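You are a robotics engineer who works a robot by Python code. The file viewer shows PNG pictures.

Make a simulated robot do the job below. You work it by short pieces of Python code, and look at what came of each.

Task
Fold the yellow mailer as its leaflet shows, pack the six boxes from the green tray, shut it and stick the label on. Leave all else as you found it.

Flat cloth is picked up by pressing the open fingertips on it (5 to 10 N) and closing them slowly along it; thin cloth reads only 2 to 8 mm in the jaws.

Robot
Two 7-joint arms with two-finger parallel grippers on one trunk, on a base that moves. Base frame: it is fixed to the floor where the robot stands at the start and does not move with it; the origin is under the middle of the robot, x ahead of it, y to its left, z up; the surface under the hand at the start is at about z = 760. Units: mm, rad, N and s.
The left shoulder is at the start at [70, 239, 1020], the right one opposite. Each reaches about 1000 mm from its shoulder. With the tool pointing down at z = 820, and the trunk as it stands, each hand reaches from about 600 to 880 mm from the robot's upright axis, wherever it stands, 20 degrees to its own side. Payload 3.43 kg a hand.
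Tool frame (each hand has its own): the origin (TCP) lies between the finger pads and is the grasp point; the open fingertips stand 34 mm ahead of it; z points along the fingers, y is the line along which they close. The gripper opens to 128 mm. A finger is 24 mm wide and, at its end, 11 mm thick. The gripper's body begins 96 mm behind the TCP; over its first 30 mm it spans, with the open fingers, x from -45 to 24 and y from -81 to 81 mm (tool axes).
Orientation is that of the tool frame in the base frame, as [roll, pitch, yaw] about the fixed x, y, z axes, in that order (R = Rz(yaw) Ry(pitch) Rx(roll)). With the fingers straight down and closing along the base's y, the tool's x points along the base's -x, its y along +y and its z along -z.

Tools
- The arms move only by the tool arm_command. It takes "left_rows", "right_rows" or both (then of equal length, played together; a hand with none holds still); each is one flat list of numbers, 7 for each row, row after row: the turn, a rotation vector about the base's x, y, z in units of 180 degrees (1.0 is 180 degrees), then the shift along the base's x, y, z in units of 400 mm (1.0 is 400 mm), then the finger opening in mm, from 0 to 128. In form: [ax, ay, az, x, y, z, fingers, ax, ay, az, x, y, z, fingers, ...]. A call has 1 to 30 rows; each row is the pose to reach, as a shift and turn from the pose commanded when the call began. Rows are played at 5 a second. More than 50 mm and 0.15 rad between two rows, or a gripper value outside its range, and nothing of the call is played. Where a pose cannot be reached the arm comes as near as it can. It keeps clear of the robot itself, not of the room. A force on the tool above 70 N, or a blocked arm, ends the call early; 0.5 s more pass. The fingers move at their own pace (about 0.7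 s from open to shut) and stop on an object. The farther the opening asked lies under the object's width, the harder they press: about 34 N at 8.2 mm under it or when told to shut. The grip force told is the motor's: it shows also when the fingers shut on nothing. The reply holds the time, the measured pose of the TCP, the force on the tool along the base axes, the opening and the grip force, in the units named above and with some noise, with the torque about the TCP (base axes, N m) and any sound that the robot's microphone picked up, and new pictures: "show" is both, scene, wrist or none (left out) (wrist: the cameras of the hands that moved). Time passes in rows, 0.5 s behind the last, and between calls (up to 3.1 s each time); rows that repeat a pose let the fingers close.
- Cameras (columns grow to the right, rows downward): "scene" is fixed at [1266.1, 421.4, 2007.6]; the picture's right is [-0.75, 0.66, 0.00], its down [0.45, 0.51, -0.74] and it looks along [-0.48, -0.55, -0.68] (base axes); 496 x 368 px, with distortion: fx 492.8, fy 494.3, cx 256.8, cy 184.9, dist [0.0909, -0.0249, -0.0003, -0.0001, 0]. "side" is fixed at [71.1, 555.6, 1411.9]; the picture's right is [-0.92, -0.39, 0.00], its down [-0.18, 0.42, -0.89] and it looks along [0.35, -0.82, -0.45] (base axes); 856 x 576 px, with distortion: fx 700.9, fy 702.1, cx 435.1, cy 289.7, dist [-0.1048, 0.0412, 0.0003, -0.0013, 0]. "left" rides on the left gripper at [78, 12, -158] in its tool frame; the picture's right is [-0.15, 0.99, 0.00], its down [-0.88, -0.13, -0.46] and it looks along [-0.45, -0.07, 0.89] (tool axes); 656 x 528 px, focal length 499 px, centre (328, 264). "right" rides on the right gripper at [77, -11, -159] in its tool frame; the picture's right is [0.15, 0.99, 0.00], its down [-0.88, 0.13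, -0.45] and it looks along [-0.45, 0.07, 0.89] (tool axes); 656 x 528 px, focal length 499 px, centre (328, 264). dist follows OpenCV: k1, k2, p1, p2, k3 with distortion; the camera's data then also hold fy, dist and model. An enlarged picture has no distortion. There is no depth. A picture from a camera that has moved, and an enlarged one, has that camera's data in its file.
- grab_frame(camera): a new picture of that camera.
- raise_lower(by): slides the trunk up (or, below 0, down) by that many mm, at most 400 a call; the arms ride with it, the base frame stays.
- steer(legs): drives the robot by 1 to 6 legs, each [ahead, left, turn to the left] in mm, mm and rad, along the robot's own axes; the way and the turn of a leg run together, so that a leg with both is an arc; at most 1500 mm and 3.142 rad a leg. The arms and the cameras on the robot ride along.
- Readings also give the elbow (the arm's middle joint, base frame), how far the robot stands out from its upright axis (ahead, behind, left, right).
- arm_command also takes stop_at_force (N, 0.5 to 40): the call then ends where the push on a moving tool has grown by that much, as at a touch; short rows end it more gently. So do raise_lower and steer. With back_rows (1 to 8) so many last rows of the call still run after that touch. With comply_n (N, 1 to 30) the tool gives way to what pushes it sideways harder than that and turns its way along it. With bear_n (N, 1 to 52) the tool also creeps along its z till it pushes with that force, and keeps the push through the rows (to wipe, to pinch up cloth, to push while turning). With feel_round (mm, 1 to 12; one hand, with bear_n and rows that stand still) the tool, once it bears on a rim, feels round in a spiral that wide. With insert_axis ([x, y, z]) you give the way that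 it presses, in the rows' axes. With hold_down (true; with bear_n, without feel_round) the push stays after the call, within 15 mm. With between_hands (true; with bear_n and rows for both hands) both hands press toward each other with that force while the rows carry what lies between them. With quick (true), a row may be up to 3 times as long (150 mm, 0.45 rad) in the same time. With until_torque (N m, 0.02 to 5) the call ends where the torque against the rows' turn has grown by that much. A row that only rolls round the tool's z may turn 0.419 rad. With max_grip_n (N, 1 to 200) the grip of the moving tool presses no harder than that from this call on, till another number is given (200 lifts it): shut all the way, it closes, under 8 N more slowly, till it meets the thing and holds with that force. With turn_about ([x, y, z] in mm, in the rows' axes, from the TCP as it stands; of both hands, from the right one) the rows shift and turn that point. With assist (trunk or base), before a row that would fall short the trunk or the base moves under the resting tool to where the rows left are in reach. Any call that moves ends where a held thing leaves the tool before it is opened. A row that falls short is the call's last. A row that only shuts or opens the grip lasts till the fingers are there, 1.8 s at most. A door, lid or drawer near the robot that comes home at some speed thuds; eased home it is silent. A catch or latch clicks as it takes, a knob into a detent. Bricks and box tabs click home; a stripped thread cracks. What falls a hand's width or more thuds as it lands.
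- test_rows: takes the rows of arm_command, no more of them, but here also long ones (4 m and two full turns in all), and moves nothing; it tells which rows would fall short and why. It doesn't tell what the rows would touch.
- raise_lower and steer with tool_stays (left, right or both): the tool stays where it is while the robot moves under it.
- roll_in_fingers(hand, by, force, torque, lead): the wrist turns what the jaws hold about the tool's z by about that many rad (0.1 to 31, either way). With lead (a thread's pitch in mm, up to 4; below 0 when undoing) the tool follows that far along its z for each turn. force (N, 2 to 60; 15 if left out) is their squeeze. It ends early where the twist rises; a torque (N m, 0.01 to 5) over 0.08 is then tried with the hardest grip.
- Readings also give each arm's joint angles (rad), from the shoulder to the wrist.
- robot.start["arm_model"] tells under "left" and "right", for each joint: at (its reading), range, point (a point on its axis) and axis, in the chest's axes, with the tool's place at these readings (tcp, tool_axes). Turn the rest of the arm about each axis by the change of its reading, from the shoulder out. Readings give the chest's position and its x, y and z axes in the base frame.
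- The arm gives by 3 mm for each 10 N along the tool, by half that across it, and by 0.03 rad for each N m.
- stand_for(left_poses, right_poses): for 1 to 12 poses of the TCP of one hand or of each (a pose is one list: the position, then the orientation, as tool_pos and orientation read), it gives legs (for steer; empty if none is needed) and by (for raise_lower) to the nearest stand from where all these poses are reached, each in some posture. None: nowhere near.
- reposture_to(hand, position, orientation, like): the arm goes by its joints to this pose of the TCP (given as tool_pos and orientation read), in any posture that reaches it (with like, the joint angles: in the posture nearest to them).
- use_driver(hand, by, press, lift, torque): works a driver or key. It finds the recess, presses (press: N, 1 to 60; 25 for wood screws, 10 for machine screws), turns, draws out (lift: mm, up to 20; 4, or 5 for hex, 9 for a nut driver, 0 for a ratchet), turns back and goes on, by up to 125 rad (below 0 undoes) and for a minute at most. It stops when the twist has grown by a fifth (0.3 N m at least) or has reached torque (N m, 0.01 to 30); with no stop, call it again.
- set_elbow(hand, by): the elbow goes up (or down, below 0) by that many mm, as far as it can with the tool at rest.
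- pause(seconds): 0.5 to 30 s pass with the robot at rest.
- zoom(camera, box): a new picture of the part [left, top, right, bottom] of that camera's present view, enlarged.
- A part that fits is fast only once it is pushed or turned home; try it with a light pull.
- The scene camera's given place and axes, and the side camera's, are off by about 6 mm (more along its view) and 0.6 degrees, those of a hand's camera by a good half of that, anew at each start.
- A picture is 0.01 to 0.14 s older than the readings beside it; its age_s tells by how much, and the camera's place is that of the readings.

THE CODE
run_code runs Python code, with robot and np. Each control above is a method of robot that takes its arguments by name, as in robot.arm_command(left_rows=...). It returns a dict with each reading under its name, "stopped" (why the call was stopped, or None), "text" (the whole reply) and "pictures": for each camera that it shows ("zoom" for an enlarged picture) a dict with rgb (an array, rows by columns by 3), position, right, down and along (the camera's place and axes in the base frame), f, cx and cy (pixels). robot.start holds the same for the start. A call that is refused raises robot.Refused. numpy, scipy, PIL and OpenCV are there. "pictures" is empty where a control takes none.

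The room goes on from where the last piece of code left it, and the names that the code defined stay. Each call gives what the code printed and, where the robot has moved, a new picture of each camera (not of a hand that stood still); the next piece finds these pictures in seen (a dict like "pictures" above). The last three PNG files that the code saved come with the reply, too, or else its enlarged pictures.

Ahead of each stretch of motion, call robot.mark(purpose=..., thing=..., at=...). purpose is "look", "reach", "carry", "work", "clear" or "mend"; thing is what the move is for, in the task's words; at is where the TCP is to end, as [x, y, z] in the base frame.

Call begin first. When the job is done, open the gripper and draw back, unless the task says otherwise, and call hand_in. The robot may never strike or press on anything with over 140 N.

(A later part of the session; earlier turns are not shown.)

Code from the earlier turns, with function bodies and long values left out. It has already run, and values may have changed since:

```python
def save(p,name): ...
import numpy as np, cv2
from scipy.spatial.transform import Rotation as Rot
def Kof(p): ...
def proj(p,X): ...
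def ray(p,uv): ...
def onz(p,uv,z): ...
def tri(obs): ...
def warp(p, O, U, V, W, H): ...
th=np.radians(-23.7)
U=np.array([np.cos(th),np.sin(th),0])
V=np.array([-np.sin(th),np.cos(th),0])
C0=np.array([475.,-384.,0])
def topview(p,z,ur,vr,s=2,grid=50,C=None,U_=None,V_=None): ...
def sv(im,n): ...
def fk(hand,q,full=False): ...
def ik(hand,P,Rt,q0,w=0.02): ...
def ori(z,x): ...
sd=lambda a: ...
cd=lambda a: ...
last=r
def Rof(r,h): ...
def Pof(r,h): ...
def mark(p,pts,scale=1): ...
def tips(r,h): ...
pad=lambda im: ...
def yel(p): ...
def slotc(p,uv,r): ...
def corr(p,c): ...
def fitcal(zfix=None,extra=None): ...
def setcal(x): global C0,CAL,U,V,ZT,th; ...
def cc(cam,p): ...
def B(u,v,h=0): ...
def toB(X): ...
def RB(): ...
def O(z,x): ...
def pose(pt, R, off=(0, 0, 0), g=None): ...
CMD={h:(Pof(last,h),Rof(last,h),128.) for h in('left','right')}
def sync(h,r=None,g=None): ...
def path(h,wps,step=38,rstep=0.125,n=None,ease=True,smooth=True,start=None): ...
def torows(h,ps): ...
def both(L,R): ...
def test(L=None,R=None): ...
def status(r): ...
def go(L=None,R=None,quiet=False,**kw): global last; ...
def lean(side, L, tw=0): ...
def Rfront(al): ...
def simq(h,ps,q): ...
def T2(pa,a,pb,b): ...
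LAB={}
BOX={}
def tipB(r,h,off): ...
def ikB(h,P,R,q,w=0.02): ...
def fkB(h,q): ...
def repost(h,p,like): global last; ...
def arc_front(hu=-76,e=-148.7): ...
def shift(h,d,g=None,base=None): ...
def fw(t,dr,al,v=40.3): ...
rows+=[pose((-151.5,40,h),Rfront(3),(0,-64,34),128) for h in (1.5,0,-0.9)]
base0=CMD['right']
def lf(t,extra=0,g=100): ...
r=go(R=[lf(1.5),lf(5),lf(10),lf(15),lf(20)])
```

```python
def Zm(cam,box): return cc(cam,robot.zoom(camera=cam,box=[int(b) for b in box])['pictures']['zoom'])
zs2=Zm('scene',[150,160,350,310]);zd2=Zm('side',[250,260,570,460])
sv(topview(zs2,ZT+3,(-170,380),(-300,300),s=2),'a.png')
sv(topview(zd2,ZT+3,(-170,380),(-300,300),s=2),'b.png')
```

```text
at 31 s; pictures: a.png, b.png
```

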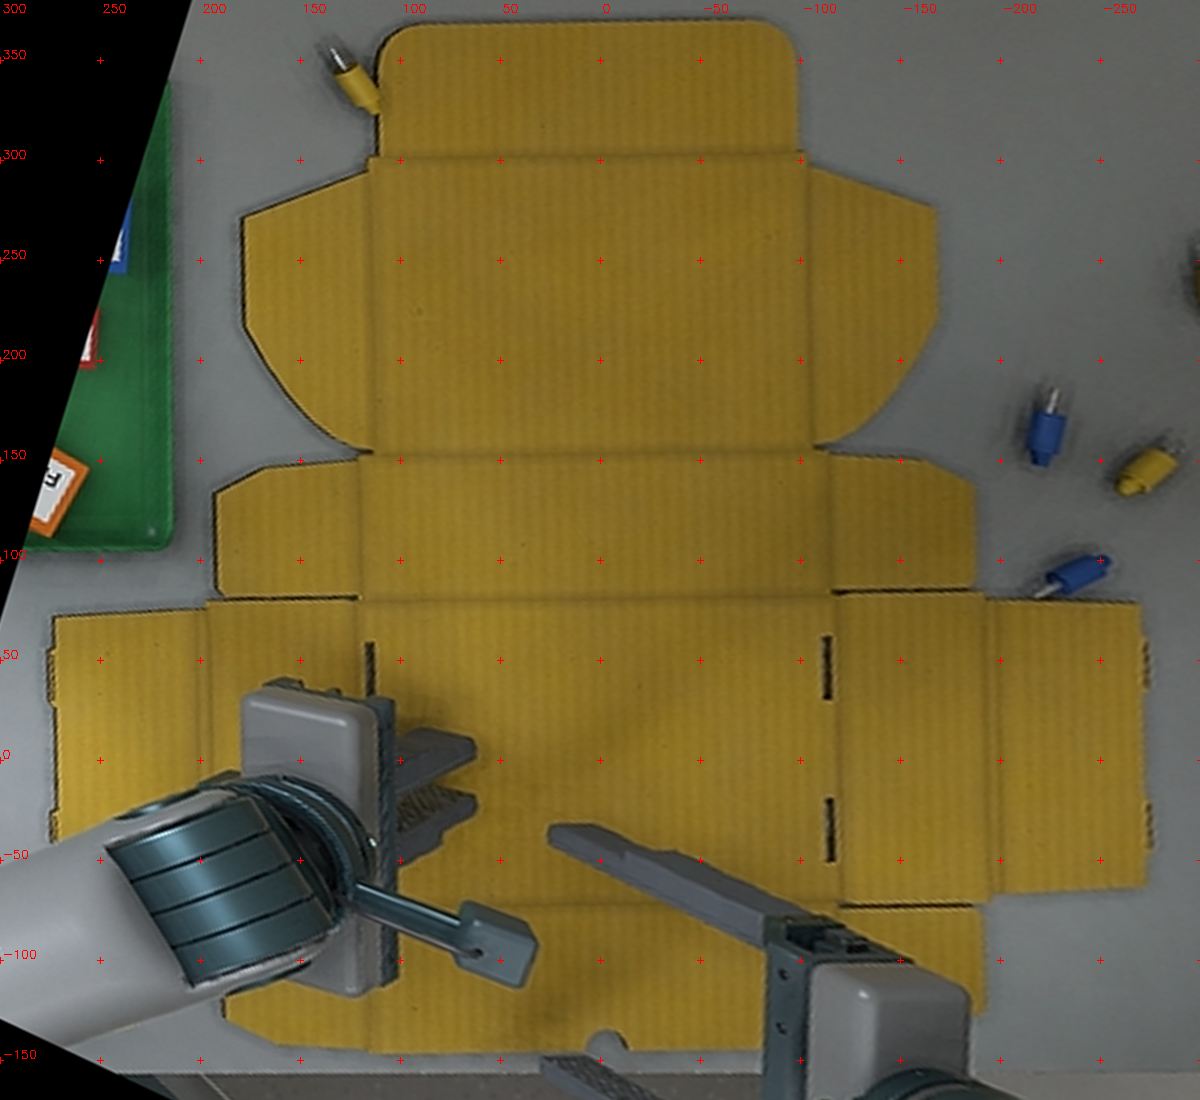

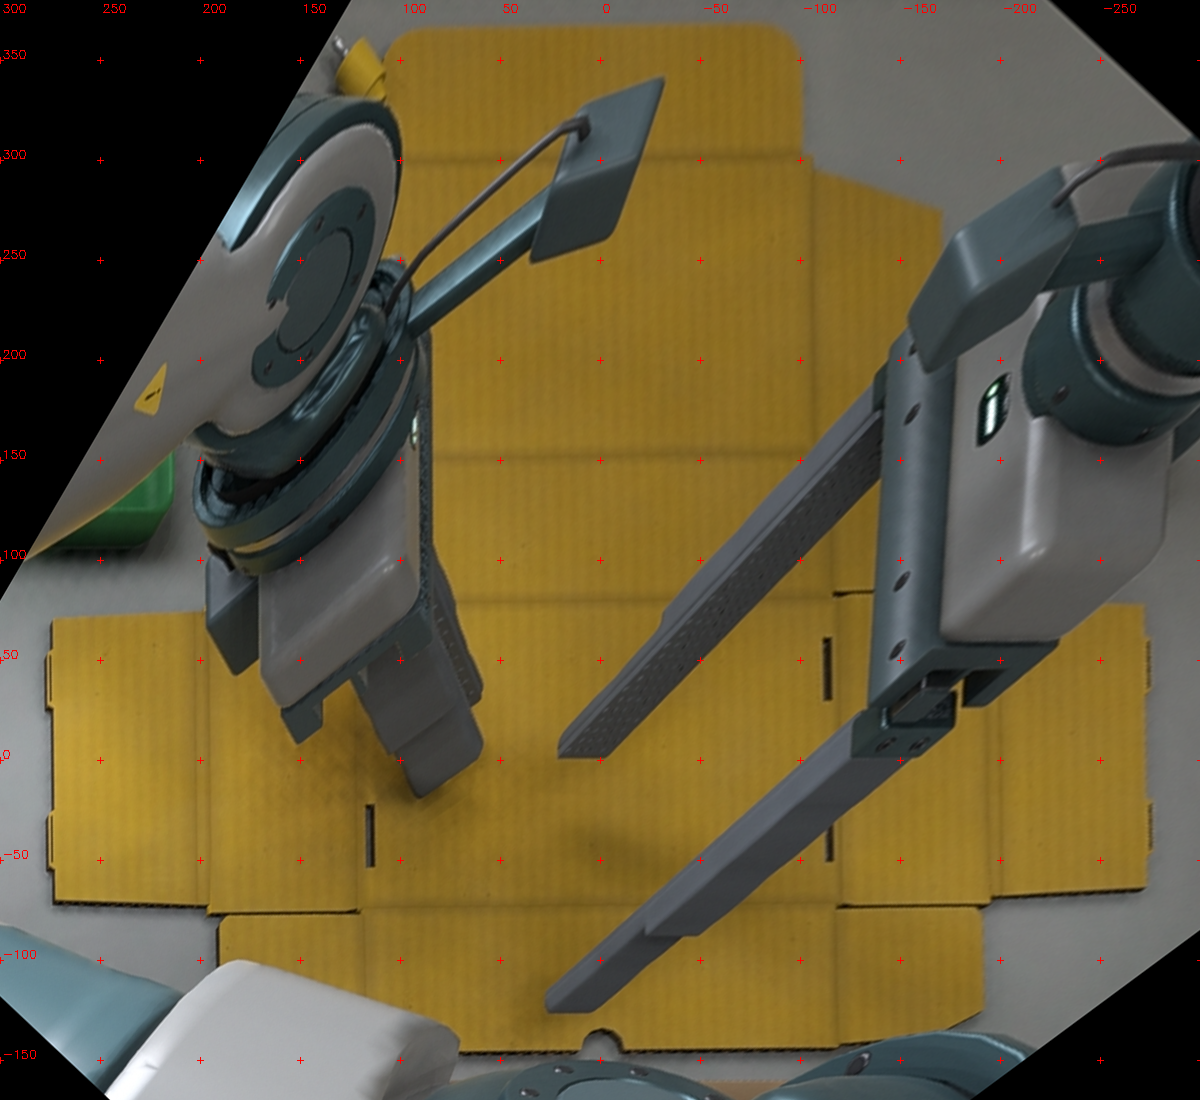

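```python
sync('left',last,16)
def turned(h,d,ang,piv,base=None,g=None):  # shift d (box frame) and turn ang (deg, about up) about box point piv
    P,R,g0=base or CMD[h];Rz=Rot.from_rotvec([0,0,np.radians(ang)]).as_matrix();c=B(*piv)
    return (Rz@(P-c)+c+RB()@np.array(d,float),Rz@R,g0 if g is None else g)
rows=[turned('left',(-31*t,0,0),-0.7*t,(0,90,3)) for t in (0.08,0.25,0.45,0.65,0.85,1)]
robot.mark(purpose='work',thing='yellow mailer (slide its front wall over the table edge)',at=rows[-1][0].round().tolist())
r=go(L=rows,bear_n=16,insert_axis=[0,0,-1],hold_down=True)
zs2=Zm('scene',[150,160,350,310])
sv(topview(zs2,ZT+3,(-200,380),(-300,300),s=1.6),'a.png')
```

```text
left tcp [-30.7 113.7  32.5] cmd [-30.7 113.7  32.5] z [-0.004 -0.831 -0.556] x [-0.008 -0.556  0.831] F [-0.2 -0.5 16.5] M [-0.4   0.03  0.02] w 15.8 gf 0.0 q [1.094, 0.789, -1.216, 2.065, -1.426, 0.834, -0.536]
right tcp [-85.3  40.   61.9] cmd [-85.   40.   62.7] z [ 0.053 -0.001 -0.999] x [-0.001  1.    -0.001] F [-0.1 -0.1  0. ] M [-0.01 -0.01 -0.03] w 100.2 gf 0.0 q [1.63, 0.415, -1.52, 2.168, -1.541, 1.611, 0.19]
t 32.7 chest [11.7, -90.0, 1019.4] stopped: None ['left_still pressing with: 16', "left joints allow a turn about the tool's z of: [2.443, -5.411]"]
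at 33 s; pictures: scene, left, side, a.png
```

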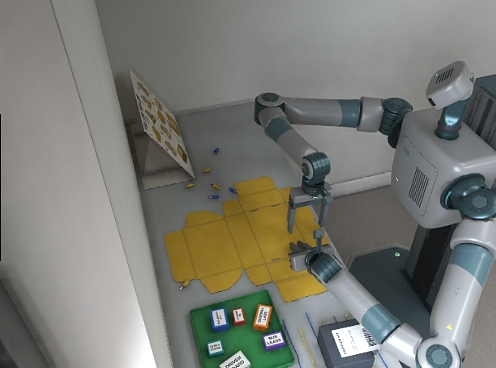

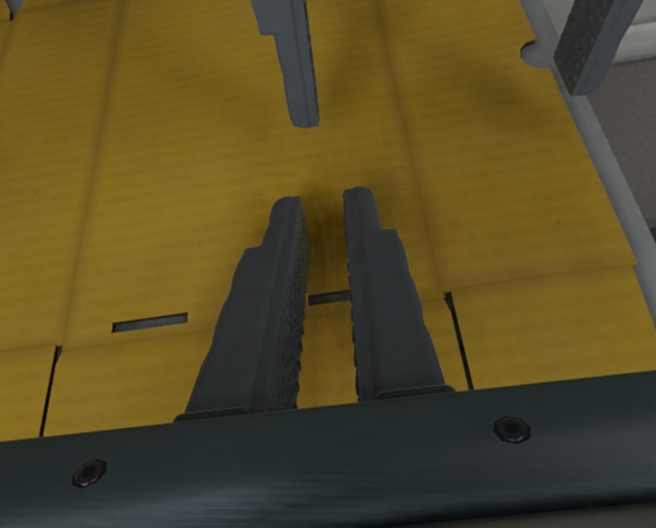

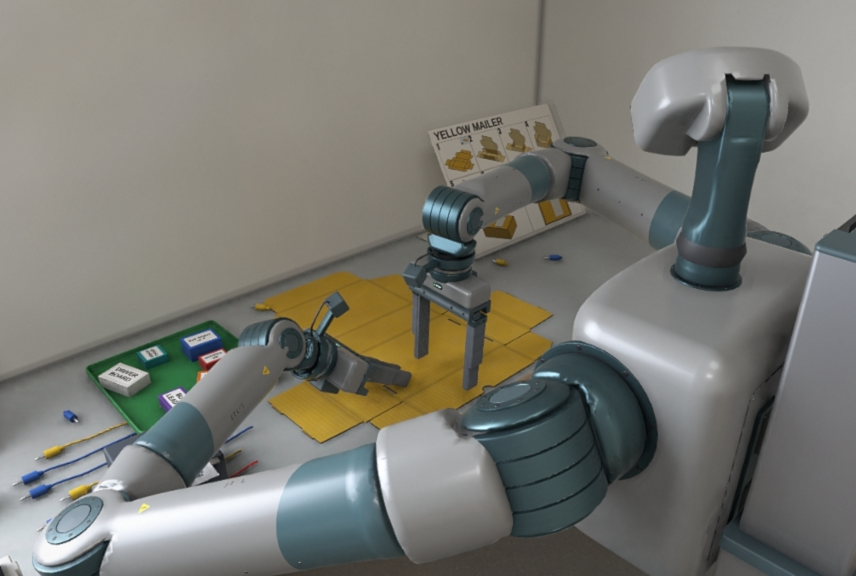

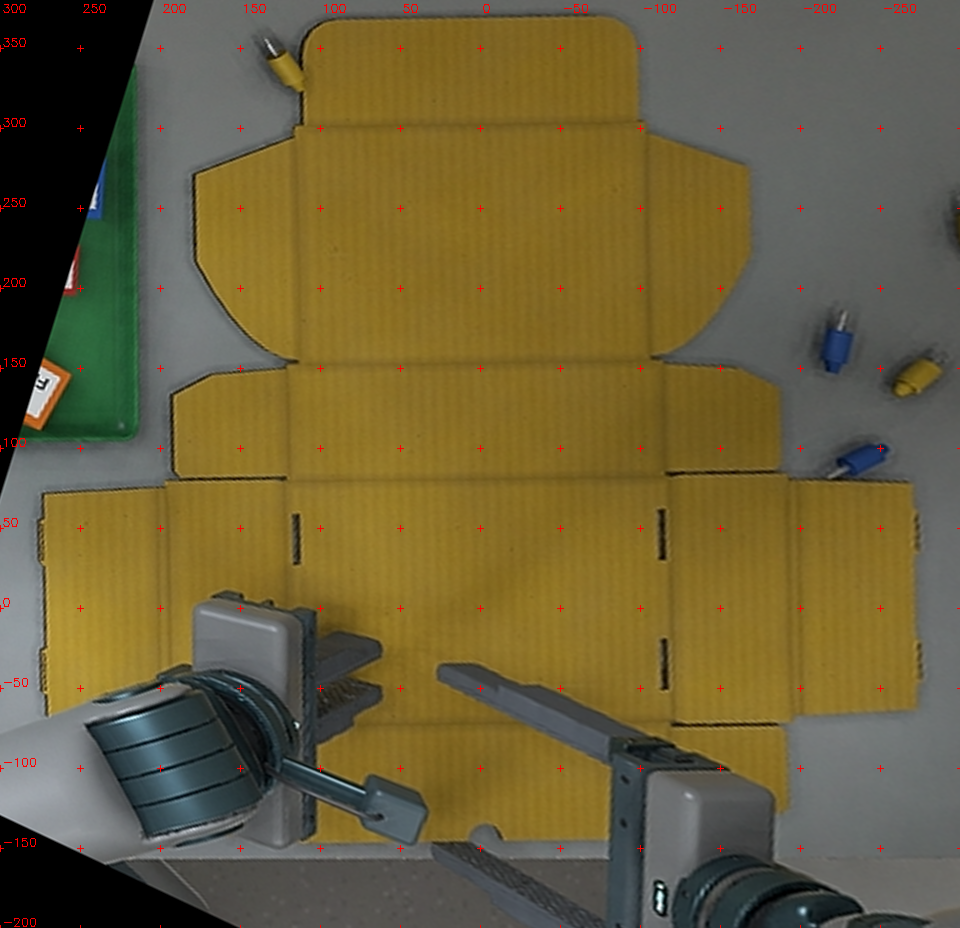

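```python
robot.mark(purpose='mend',thing='yellow mailer (hold its floor down)',at=shift('left',(36,0,0))[0].round().tolist())
c0=CMD['left']
rows=[shift('left',(d,0,0)) for d in (3,8,13,18,23,28,33,36)]
r=go(L=rows,stop_at_force=3.5)
```

```text
left tcp [  3.  111.7  32.7] cmd [  5.3 113.7  32.5] z [-0.006 -0.831 -0.556] x [-0.008 -0.556  0.831] F [-0.6 -0.4 15.9] M [-0.32  0.03 -0.03] w 15.8 gf 0.0 q [1.105, 0.745, -1.196, 1.95, -1.361, 0.876, -0.625]
right tcp [-85.3  39.9  61.8] cmd [-85.   40.   62.7] z [ 0.053 -0.001 -0.999] x [-0.001  1.    -0.001] F [-0.7  0.2 -0.3] M [ 0.03 -0.03  0.02] w 100.2 gf 0.0 q [1.63, 0.415, -1.52, 2.168, -1.541, 1.611, 0.19]
t 34.7 chest [11.7, -90.0, 1019.4] stopped: None ["left joints allow a turn about the tool's z of: [2.269, -5.236]"]
at 35 s; pictures: scene, left, side
```

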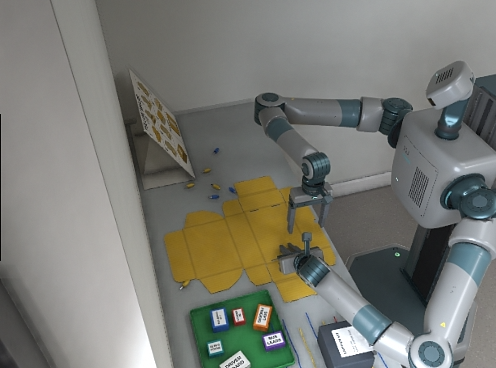

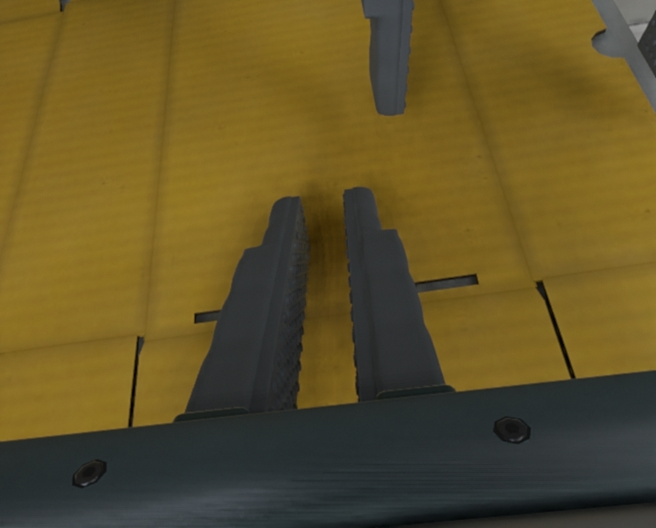

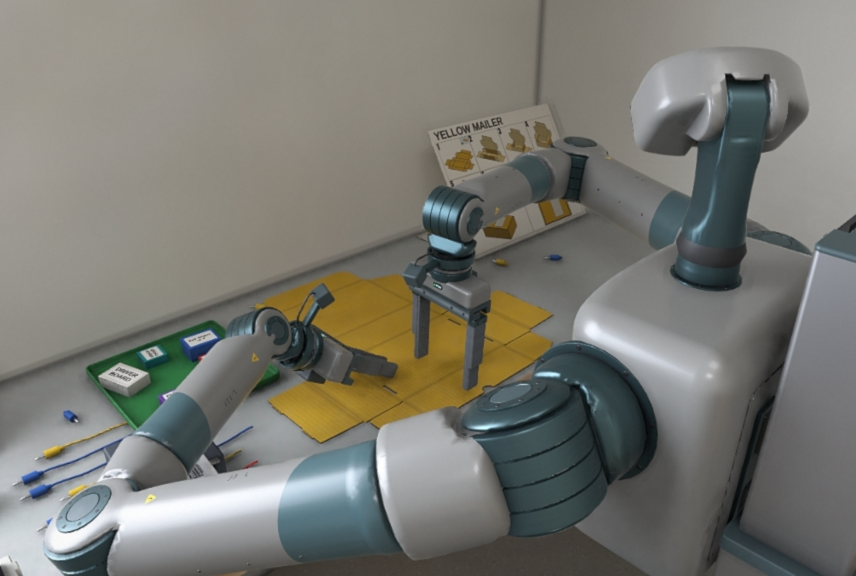

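```python
sc=cc('scene',seen['scene']);sdd=cc('side',seen['side'])
for nm,a,b in [('leaflet bottom left',(194,177),(475,259)),('top left',(145,131),(428,131)),('bottom right',(177,116),(585,213)),('top right',(130,69),(549,103))]:
    X,e=tri([(sc,a),(sdd,b)]);print(nm,toB(X).round(),e)
def lean(side,L,yaw=0):  # side=+1: hand comes from the left; yaw>0: hand also comes from the front
    R=O([0,-side*sd(L),-cd(L)],[0,-side*cd(L),sd(L)])
    return Rot.from_rotvec([0,0,np.radians(side*yaw)]).as_matrix()@R
TIP=(-12,0,34)
Lp=path('left',[pose((20,100,32),lean(1,53,3),TIP,8),pose((120,145,38),lean(1,47,10),TIP,1),pose((164,156,22),lean(1,45,12),TIP,1)])
Rp=path('right',[pose((20,-70,60),lean(-1,22,5),TIP,50),pose((130,-140,42),lean(-1,42,11),TIP,5),pose((169,-156,18),lean(-1,45,12),TIP,1)])
n=max(len(Lp),len(Rp));print(len(Lp),len(Rp))
Lp=path('left',[pose((20,100,32),lean(1,53,3),TIP,8),pose((120,145,38),lean(1,47,10),TIP,1),pose((164,156,22),lean(1,45,12),TIP,1)],n=n)
test(Lp,Rp)
print(simq('left',Lp,last['left_joint angles'])[-1]);print(simq('right',Rp,last['right_joint angles'])[-1])
print((RB().T@lean(1,45,12)).round(2),(RB().T@lean(-1,45,12)).round(2))
```

```text
leaflet bottom left [ 212. -346.    4.] [0.7, 0.7]
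top left [ 357. -335.  263.] [4.2, 4.2]
bottom right [ 200. -746.   14.] [0.0, 0.0]
top right [ 354. -757.  263.] [6.4, 6.4]
7 12
every row is in reach
(array([ 1.3 ,  0.63, -1.22,  1.51, -1.37,  1.07, -0.62]), np.float64(0.0), array([-126.,  555.,  172.]), array([126., 334., 221.]))
(array([ 1.32,  0.88, -1.27,  1.38, -1.11,  1.16, -0.99]), np.float64(0.0), array([-182., -462.,  198.]), array([ 131., -334.,  217.]))
[[ 0.15 -0.98  0.15]
 [-0.69 -0.21 -0.69]
 [ 0.71  0.   -0.71]] [[ 0.15  0.98  0.15]
 [ 0.69 -0.21  0.69]
 [ 0.71  0.   -0.71]]
at 35 s; pictures: scene, side
```

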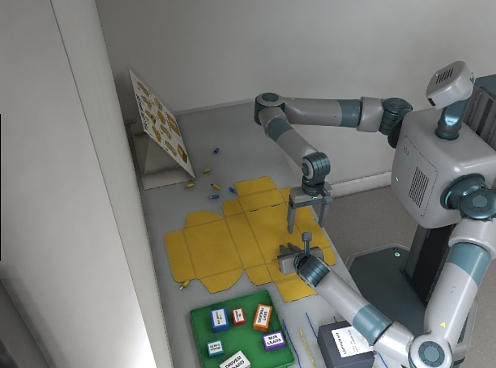

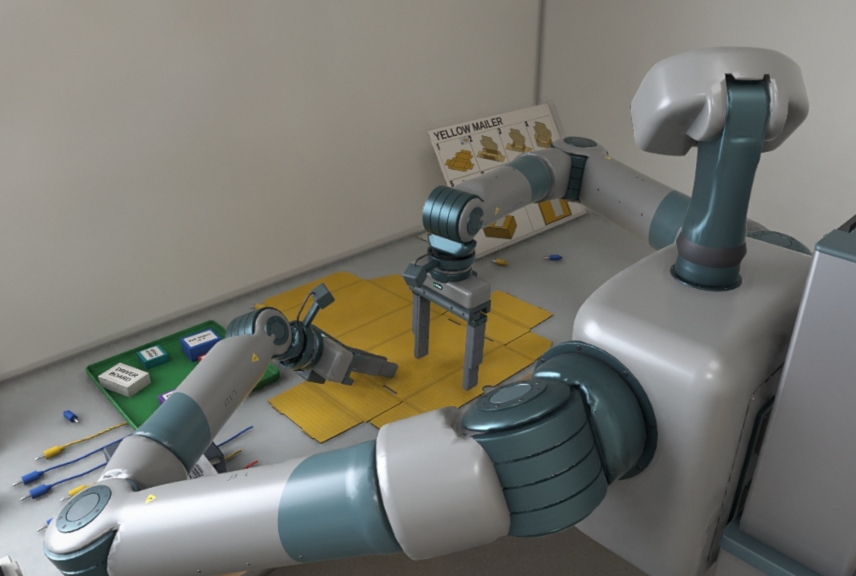

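```python
def fwd(L,az=0):  # fingers point ahead and down, camera on top; az turns it to the left
    return Rot.from_rotvec([0,0,np.radians(az)]).as_matrix()@O([sd(L),0,-cd(L)],[cd(L),0,sd(L)])
RK=fwd(35)
Rp=path('right',[pose((20,-15,62),fwd(8,65),TIP,100),pose((250,-10,55),fwd(27,15),TIP,100),pose((365,0,28),RK,TIP,100),pose((380,0,8),RK,TIP,100)])
Lp=[shift('left',(0,0,d)) for d in (8,20,28)]
t=test(Lp,Rp)
if 'every row' in t['text']:
    robot.mark(purpose='reach',thing='far edge of the yellow mailer',at=pose((380,0,1),RK,TIP)[0].round().tolist())
    r=go(Lp,Rp);sync('left');print(tipB(r,'right',(-12,55,34)),tipB(r,'right',(-12,-55,34)),tipB(r,'left',TIP))
```

```text
every row is in reach
left tcp [  5.2 110.7  53.5] cmd [  5.3 113.7  60.5] z [-0.006 -0.82  -0.572] x [-0.006 -0.572  0.82 ] F [0.1 0.  0.4] M [-0.05 -0.03  0.04] w 15.8 gf 0.1 q [1.159, 0.744, -1.199, 1.965, -1.354, 0.901, -0.572]
right tcp [370.3   1.8  41.2] cmd [370.3   0.   42.7] z [ 0.576 -0.003 -0.817] x [0.817 0.003 0.576] F [-0.6 -0.6  0.2] M [ 0.04 -0.02  0.  ] w 100.2 gf 0.1 q [1.511, 0.168, -1.497, 0.873, -2.091, 1.126, 0.806]
t 39.7 chest [14.1, -90.2, 1019.1] stopped: None ["left joints allow a turn about the tool's z of: [2.443, -5.236]", "right joints allow a turn about the tool's z of: [2.443, -3.84]"]
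[380.07824563 -53.32255468   6.71223407] [379.99283018  56.67663715   6.29931692] [ 5.04119633 89.65535756 24.22112533]
at 40 s; pictures: scene, right, left, side
```

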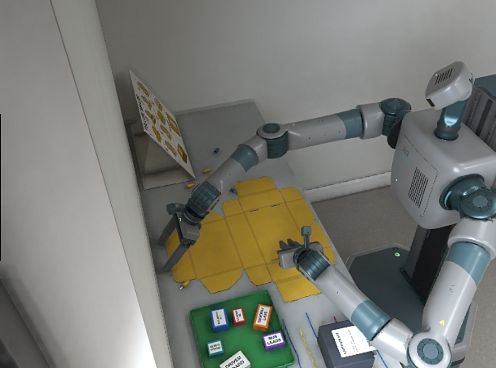

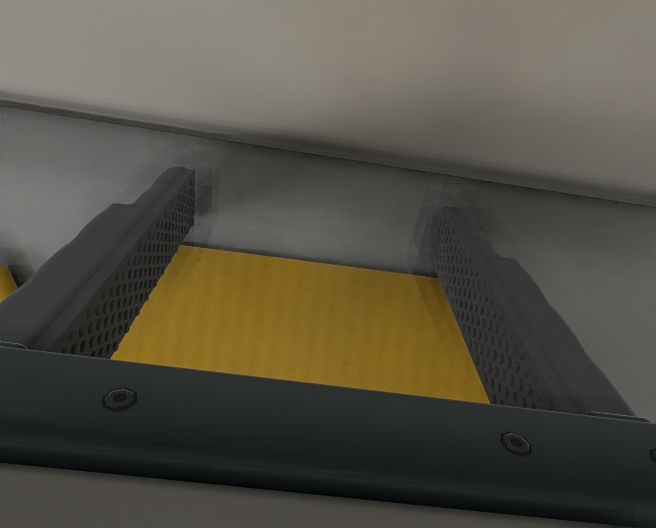

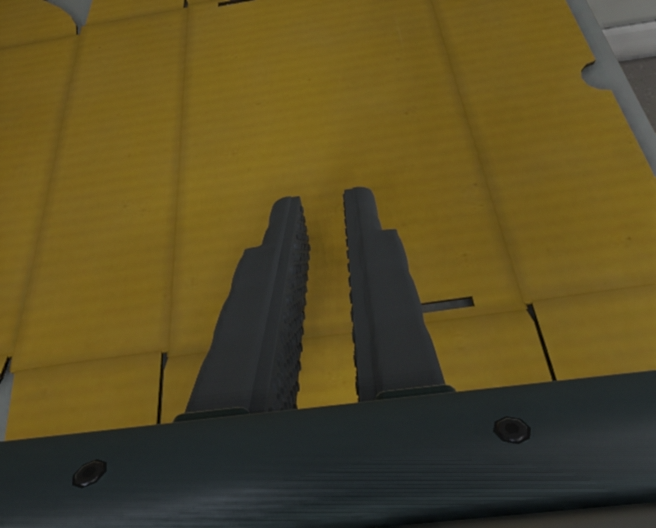

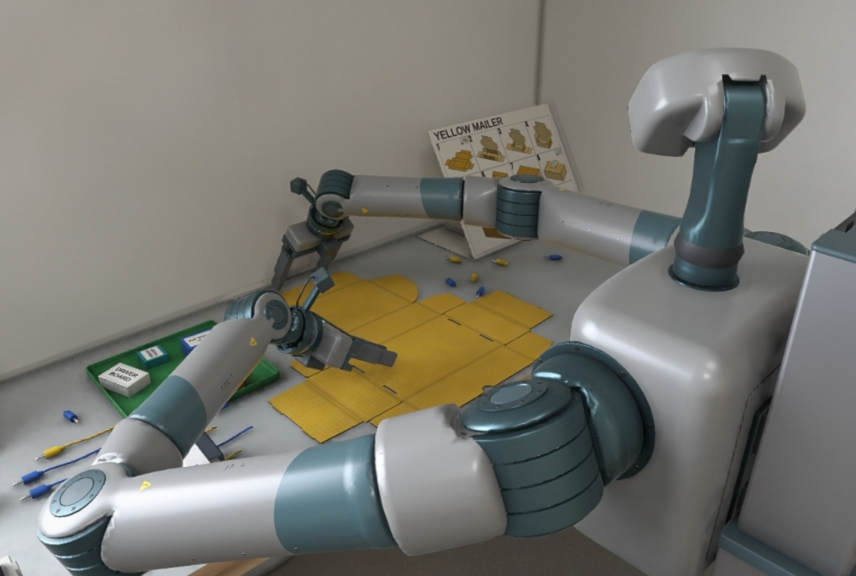

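```python
rows=[pose((u,0,h),RK,TIP,100) for u,h in [(380,4),(380,2),(379,1.5),(375,1.5),(370,1.5),(363,1.5),(352,1.5),(338,1.5),(322,1.5),(306,1.5),(290,1.5),(276,1.5),(264,1.5),(256,1.5),(251.5,1.5),(250.5,1.5)]]
robot.mark(purpose='work',thing='yellow mailer (draw its front over the table edge)',at=rows[-1][0].round().tolist())
r=go(R=rows,bear_n=2.5,insert_axis=[0,0,-1])
print(tipB(r,'right',(-12,55,34)),tipB(r,'right',(-12,-55,34)))
zs2=Zm('scene',[170,155,370,305])
sv(topview(zs2,ZT+3,(-300,300),(-300,300),s=1.6),'a.png')
```

```text
left tcp [  5.1 110.4  53.5] cmd [  5.2 110.7  53.5] z [-0.006 -0.82  -0.572] x [-0.006 -0.572  0.82 ] F [-0.   0.5 -1. ] M [0.   0.04 0.01] w 15.8 gf 0.0 q [1.159, 0.744, -1.199, 1.963, -1.354, 0.901, -0.572]
right tcp [240.   -0.4  36.9] cmd [240.   -0.4  36.9] z [ 0.579 -0.002 -0.816] x [ 0.816 -0.005  0.579] F [ 0.9 -1.3  0.7] M [-0.   -0.04  0.01] w 100.2 gf 0.0 q [1.492, 0.407, -1.524, 1.548, -2.218, 1.342, 1.213]
t 43.2 chest [13.6, -90.3, 1019.1] stopped: None ["right joints allow a turn about the tool's z of: [2.269, -4.538]"]
[249.62417656 -55.35232378   2.16357075] [250.13633036  54.64639113   2.30646033]
at 43 s; pictures: scene, right, side, a.png
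```

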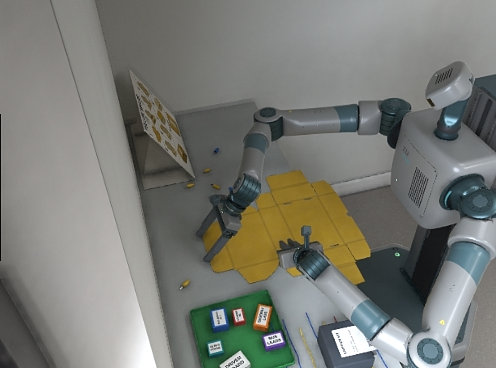

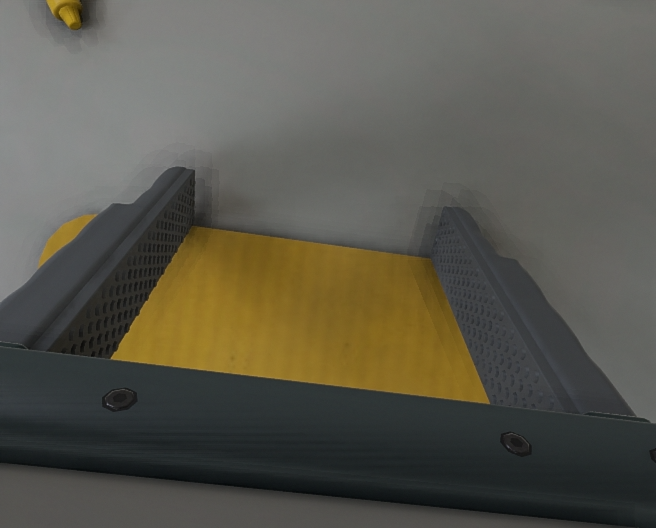

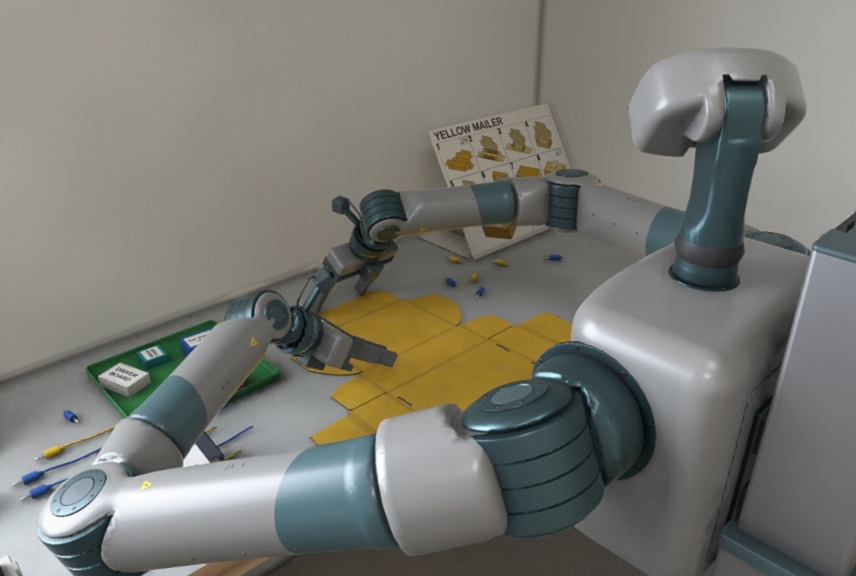

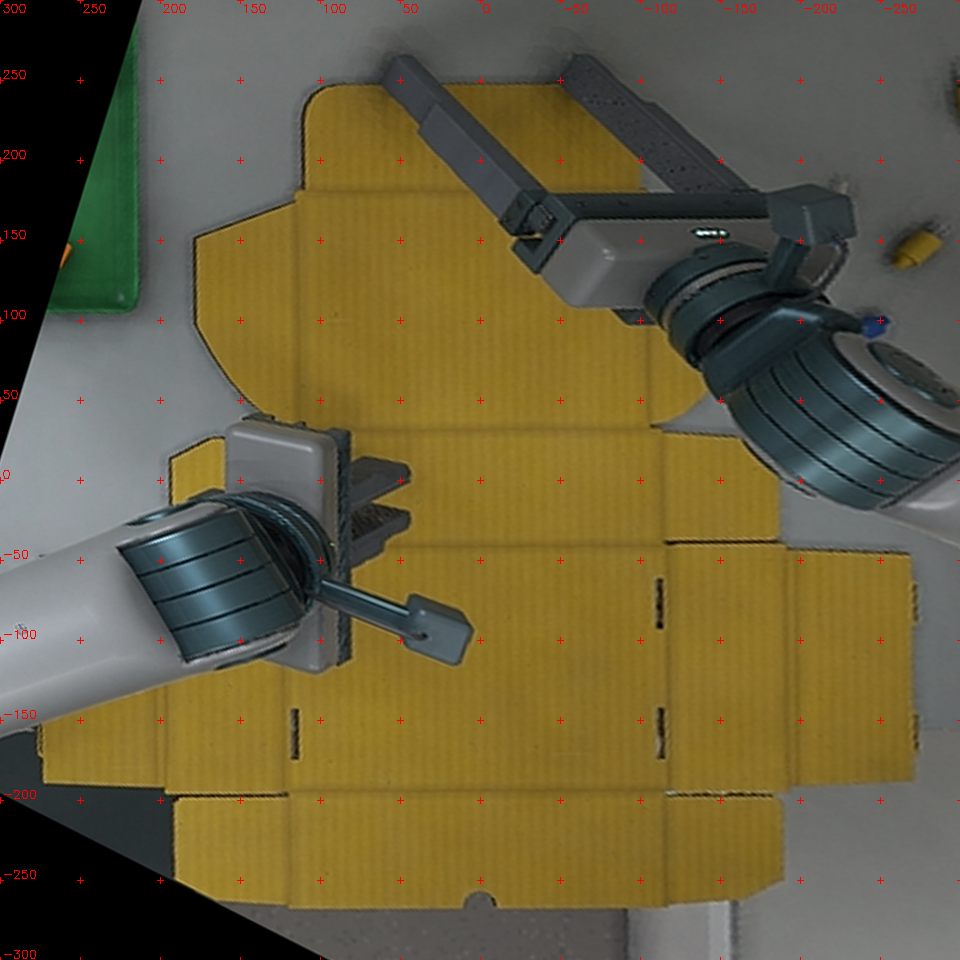

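```python
Rp=path('right',[pose((245,-15,25),fwd(35,8),TIP,90),pose((205,-95,55),fwd(38,50),TIP,40),pose((165,-160,52),lean(-1,45),TIP,1)])
t=test(None,Rp)
if 'every row' in t['text']:
    robot.mark(purpose='reach',thing='back wall of the yellow mailer',at=pose((12,-212,2),lean(-1,55),TIP)[0].round().tolist())
    r=go(R=Rp,max_grip_n=20)
    hd=last['robot x, y, heading'][2]
    def drive(du,dv,turn=0,**kw):
        global last
        hd=last['robot x, y, heading'][2];d=U*du+V*dv;a=-(hd+turn/2)
        leg=[float(d[0]*np.cos(a)-d[1]*np.sin(a)),float(d[0]*np.sin(a)+d[1]*np.cos(a)),float(turn)]
        r=robot.steer(legs=[leg],**kw);last=r;sync('left');sync('right');status(r)
        x,y,hd=r['robot x, y, heading'];print('robot at',toB([x,y,0])[:2].round(1),np.degrees(hd-th).round(2));return r
    r=drive(-140,0)
    print(tipB(r,'right',TIP),tipB(r,'left',TIP),toB(r['left_elbow']))
```

```text
every row is in reach
left tcp [  5.1 110.2  53.7] cmd [  5.2 110.7  53.5] z [-0.009 -0.818 -0.575] x [-0.006 -0.575  0.818] F [-0.8 -0.5  0.7] M [-0.03 -0.03  0.01] w 15.8 gf 0.1 q [1.154, 0.745, -1.201, 1.962, -1.356, 0.899, -0.579]
right tcp [ 166.  -174.9   82.3] cmd [ 165.  -175.6   84.5] z [ 0.001  0.708 -0.706] x [0.002 0.706 0.708] F [-0.5 -0.3  0.1] M [ 0.01 -0.01 -0.01] w 0.0 gf 0.1 q [1.358, 0.799, -1.196, 1.237, -1.065, 1.408, -1.175]
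t 47.8 chest [12.0, -92.5, 1022.8] stopped: None ["right joints allow a turn about the tool's z of: [4.712, -1.92]"]
left tcp [-136.7  111.8   53.1] cmd [-136.7  111.8   53.1] z [-0.008 -0.818 -0.575] x [-0.005 -0.575  0.818] F [-0.3 -0.6 -0.2] M [ 0.   -0.01  0.04] w 15.8 gf 0.1 q [1.154, 0.745, -1.201, 1.962, -1.356, 0.899, -0.579]
right tcp [  26.6 -172.5   83.3] cmd [  26.6 -172.5   83.3] z [-0.002  0.705 -0.71 ] x [-0.     0.71   0.705] F [ 0.  -0.3 -0.9] M [ 0.    0.02 -0.01] w 0.0 gf 0.0 q [1.358, 0.799, -1.196, 1.239, -1.066, 1.41, -1.176]
t 49.7 chest [-115.6, -35.3, 1022.5] stopped: None []
robot at [-687.4   79.3] 0.6
[  26.4965082  -157.06351465   50.72952339] [-136.9219742    90.83972037   23.73722307] [-309.20937417  592.12050993  139.10907984]
at 50 s; pictures: scene, right, left, side
```

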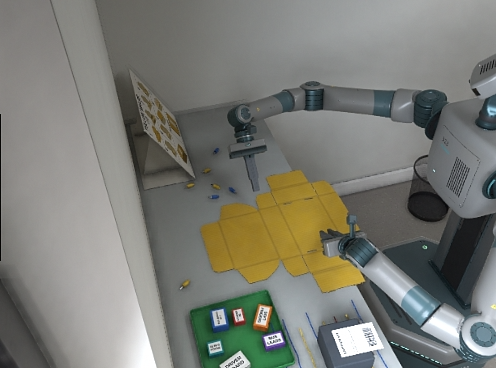

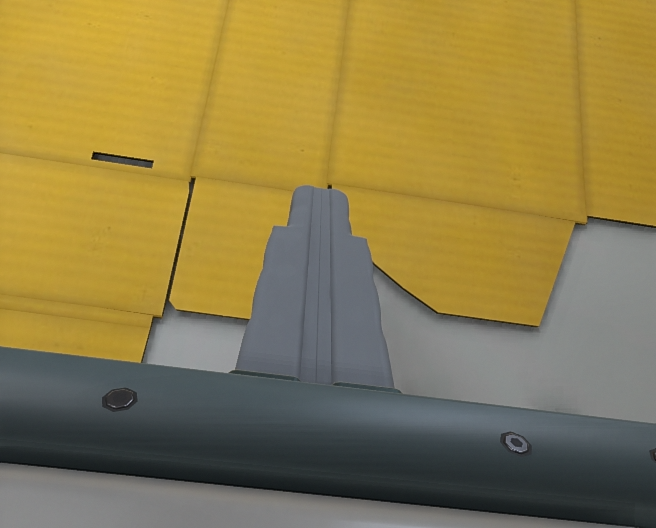

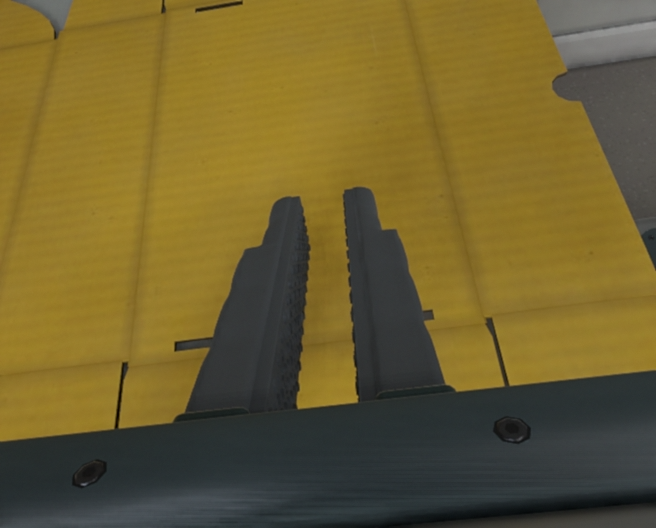

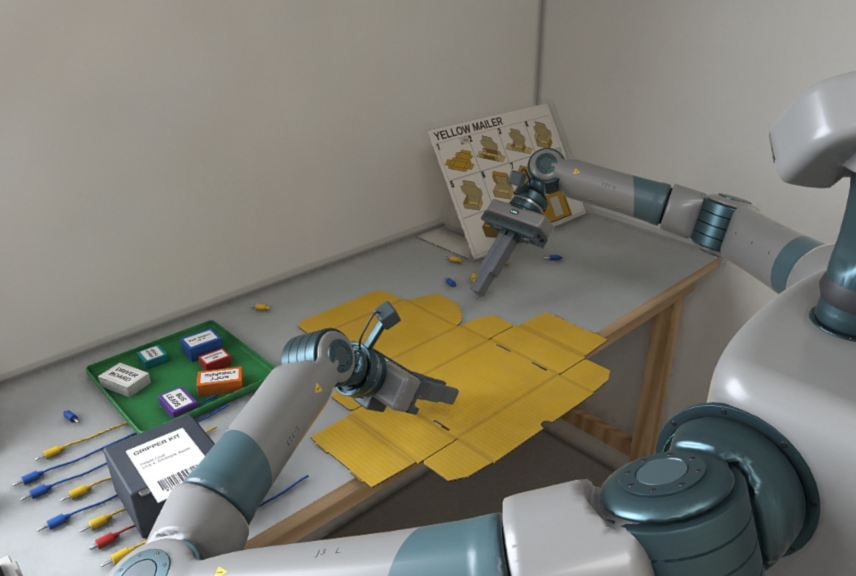

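```python
zs2=Zm('scene',[190,155,390,305]);zd2=Zm('side',[290,280,630,500])
def find_slots(p,cu,cv,r):
    out={}
    for k,(su,sv_) in {'FL':(-1,1),'BL':(1,1),'FR':(-1,-1),'BR':(1,-1)}.items():
        uv=proj(p,B(cu+40.4*su,cv+114.45*sv_,3))
        try:
            c=slotc(p,uv,r);out[k]=toB(onz(p,c,ZT+3))[:2].round(1)
        except Exception as e: out[k]=None
    return out
print(find_slots(zs2,-118,1,16));print(find_slots(zd2,-118,1,24));print(find_slots(cc('right',seen['right']),-118,1,40))
a=topview(zd2,ZT+3,(-290,60),(-300,300),s=1.6);b=topview(cc('left',seen['left']),ZT+3,(-290,60),(-300,300),s=1.6)
sv(np.vstack([a,b]),'a.png')
zz=Zm('side',[330,440,450,520]);save(zz,'b.png')
```

```text
{'FL': array([-164. ,   94.4]), 'BL': array([-78.9, 116.6]), 'FR': array([-158.8, -113.1]), 'BR': array([ -77.5, -112.3])}
{'FL': array([-158.7,  118.4]), 'BL': array([-90. , 112.8]), 'FR': array([-158.6, -111.6]), 'BR': array([ -78. , -111.4])}
{'FL': array([ -86.9, -111. ]), 'BL': array([ -17.9, -212.4]), 'FR': None, 'BR': array([ -78.5, -111. ])}
at 50 s; pictures: a.png, b.png
```

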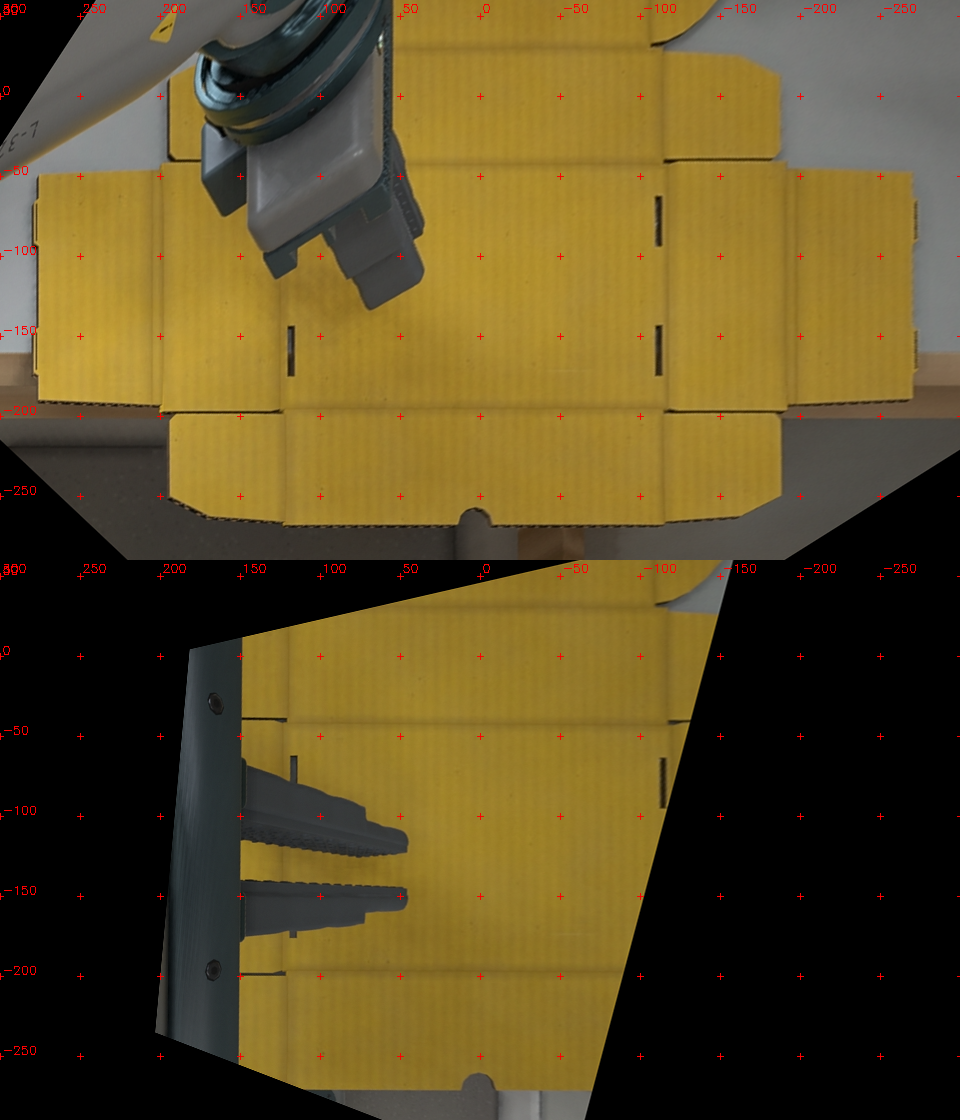

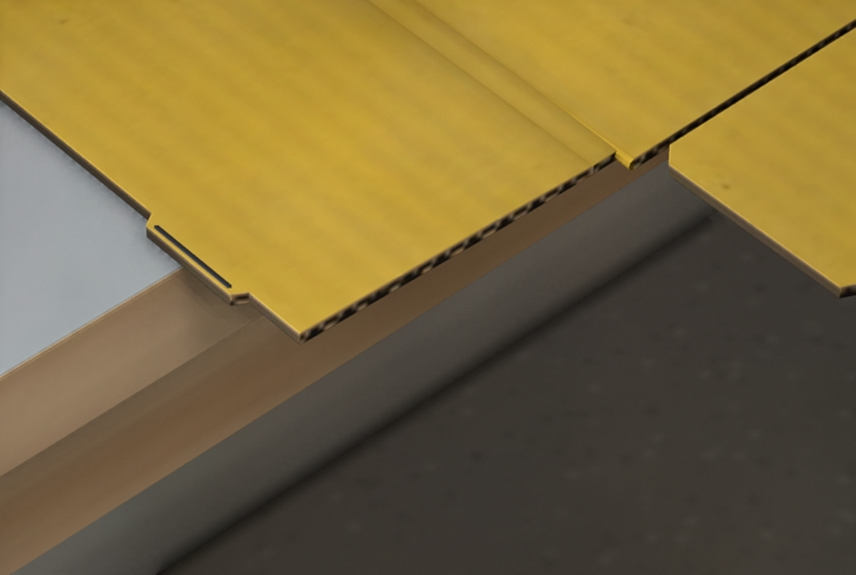

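```python
WBOX={k:np.array([B(*p) for p in Q]) for k,Q in BOX.items()};WLAB={k:B(*p) for k,p in LAB.items()}
C_table=C0.copy();th_table=th
C0=C0+U*(-118.3)+V*2.5     # origin now at the mailer's floor centre; table edge at u=-38.7
RH=lean(1,55);RR=lean(-1,55)
Rp=path('right',[pose((128,-205,38),lean(-1,52),TIP,0),pose((122,-216,8),RR,TIP,0)],step=22)+[pose((122,-214,h),RR,TIP,0) for h in (5,4,4,4,4,4)]
Lp=path('left',[pose((-70,88,17),RH,TIP,16),pose((-88,88,7),RH,TIP,16)],step=22,n=len(Rp)-6)+[pose((-88,88,h),RH,TIP,16) for h in (3.5,1,-1.5,-4,-6,-7.5)]
t=test(Lp,Rp)
robot.mark(purpose='work',thing='yellow mailer (rock its back off the table)',at=Lp[-1][0].round().tolist())
r=go(Lp,Rp);print(tipB(r,'right',TIP),tipB(r,'left',TIP))
zz=Zm('side',[290,250,630,480]);save(zz,'b.png')
```

```text
every row is in reach
left tcp [-86.2 109.1  24.6] cmd [-88.  109.   21.8] z [ 0.008 -0.821 -0.571] x [-0.003 -0.571  0.821] F [ 1.8 -0.8  3.3] M [-0.1  -0.07  0.01] w 16.2 gf 0.3 q [1.07, 0.819, -1.243, 2.173, -1.539, 0.803, -0.421]
right tcp [ 121.9 -235.9   33.7] cmd [ 122.  -235.    33.3] z [-0.001  0.821 -0.571] x [-0.004  0.571  0.821] F [-0.3  0.5  0. ] M [ 0.   -0.01  0.  ] w 0.0 gf 0.0 q [1.18, 0.887, -1.103, 1.161, -0.913, 1.419, -1.415]
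t 52.4 chest [-116.0, -35.1, 1022.7] stopped: None ["left joints allow a turn about the tool's z of: [2.443, -5.76]", "right joints allow a turn about the tool's z of: [4.887, -1.571]"]
[ 121.89340136 -214.88673325    4.44244785] [-85.87924282  88.04064017  -4.65631637]
at 52 s; pictures: scene, right, left, side, b.png
```

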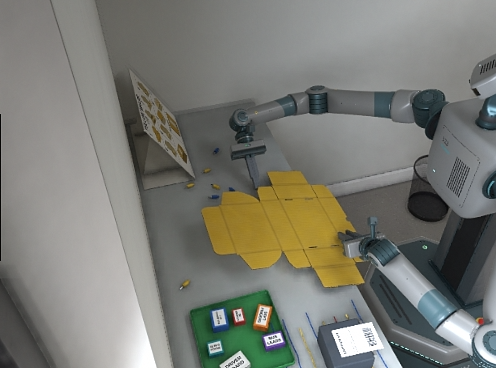

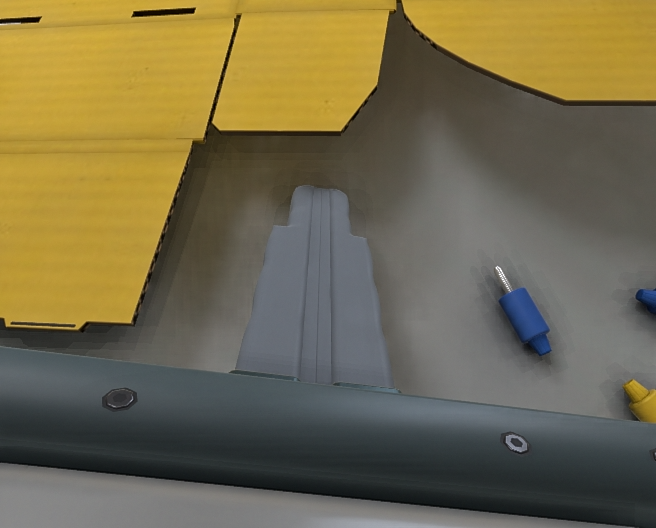

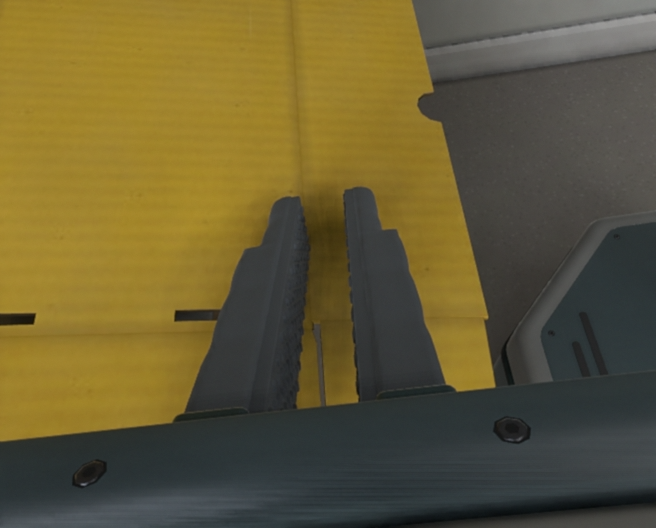

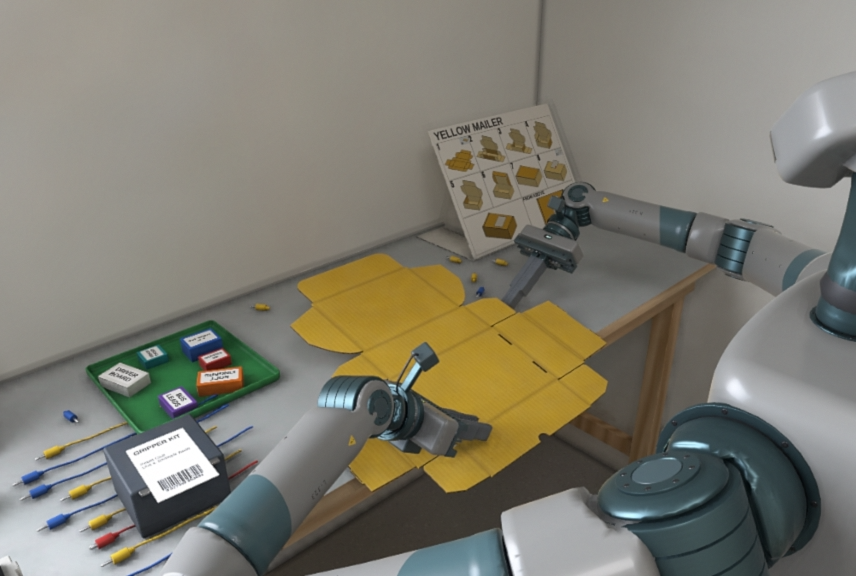

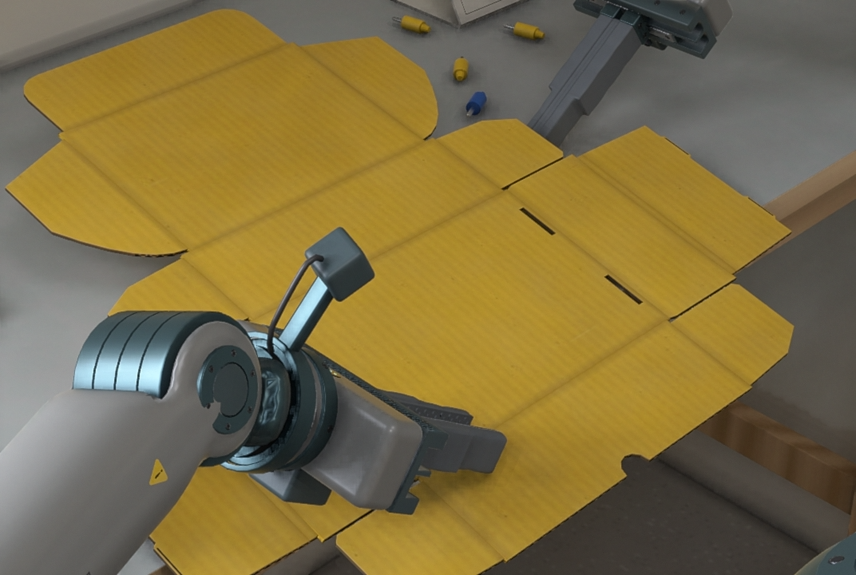

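```python
pr=cc('right',seen['right'])
def T(*obs):
    X,e=tri(obs);print(toB(X).round(1),e);return toB(X)
T((pr,(217,131)),(zz,(563,153)));T((pr,(342,131)),(zz,(517,119)));T((pr,(134,322)),(zz,(644,126)));T((pr,(165,12)),(zz,(537,221)))
```

```text
[  76.4 -187.5   32.8] [0.5, 0.5]
[ 124.2 -187.8   43.3] [0.4, 0.4]
[  65.1 -269.3   30.4] [0.3, 0.3]
[  36.1 -112.1   23.2] [0.1, 0.1]
at 52 s; pictures: none, as the robot has not moved
```

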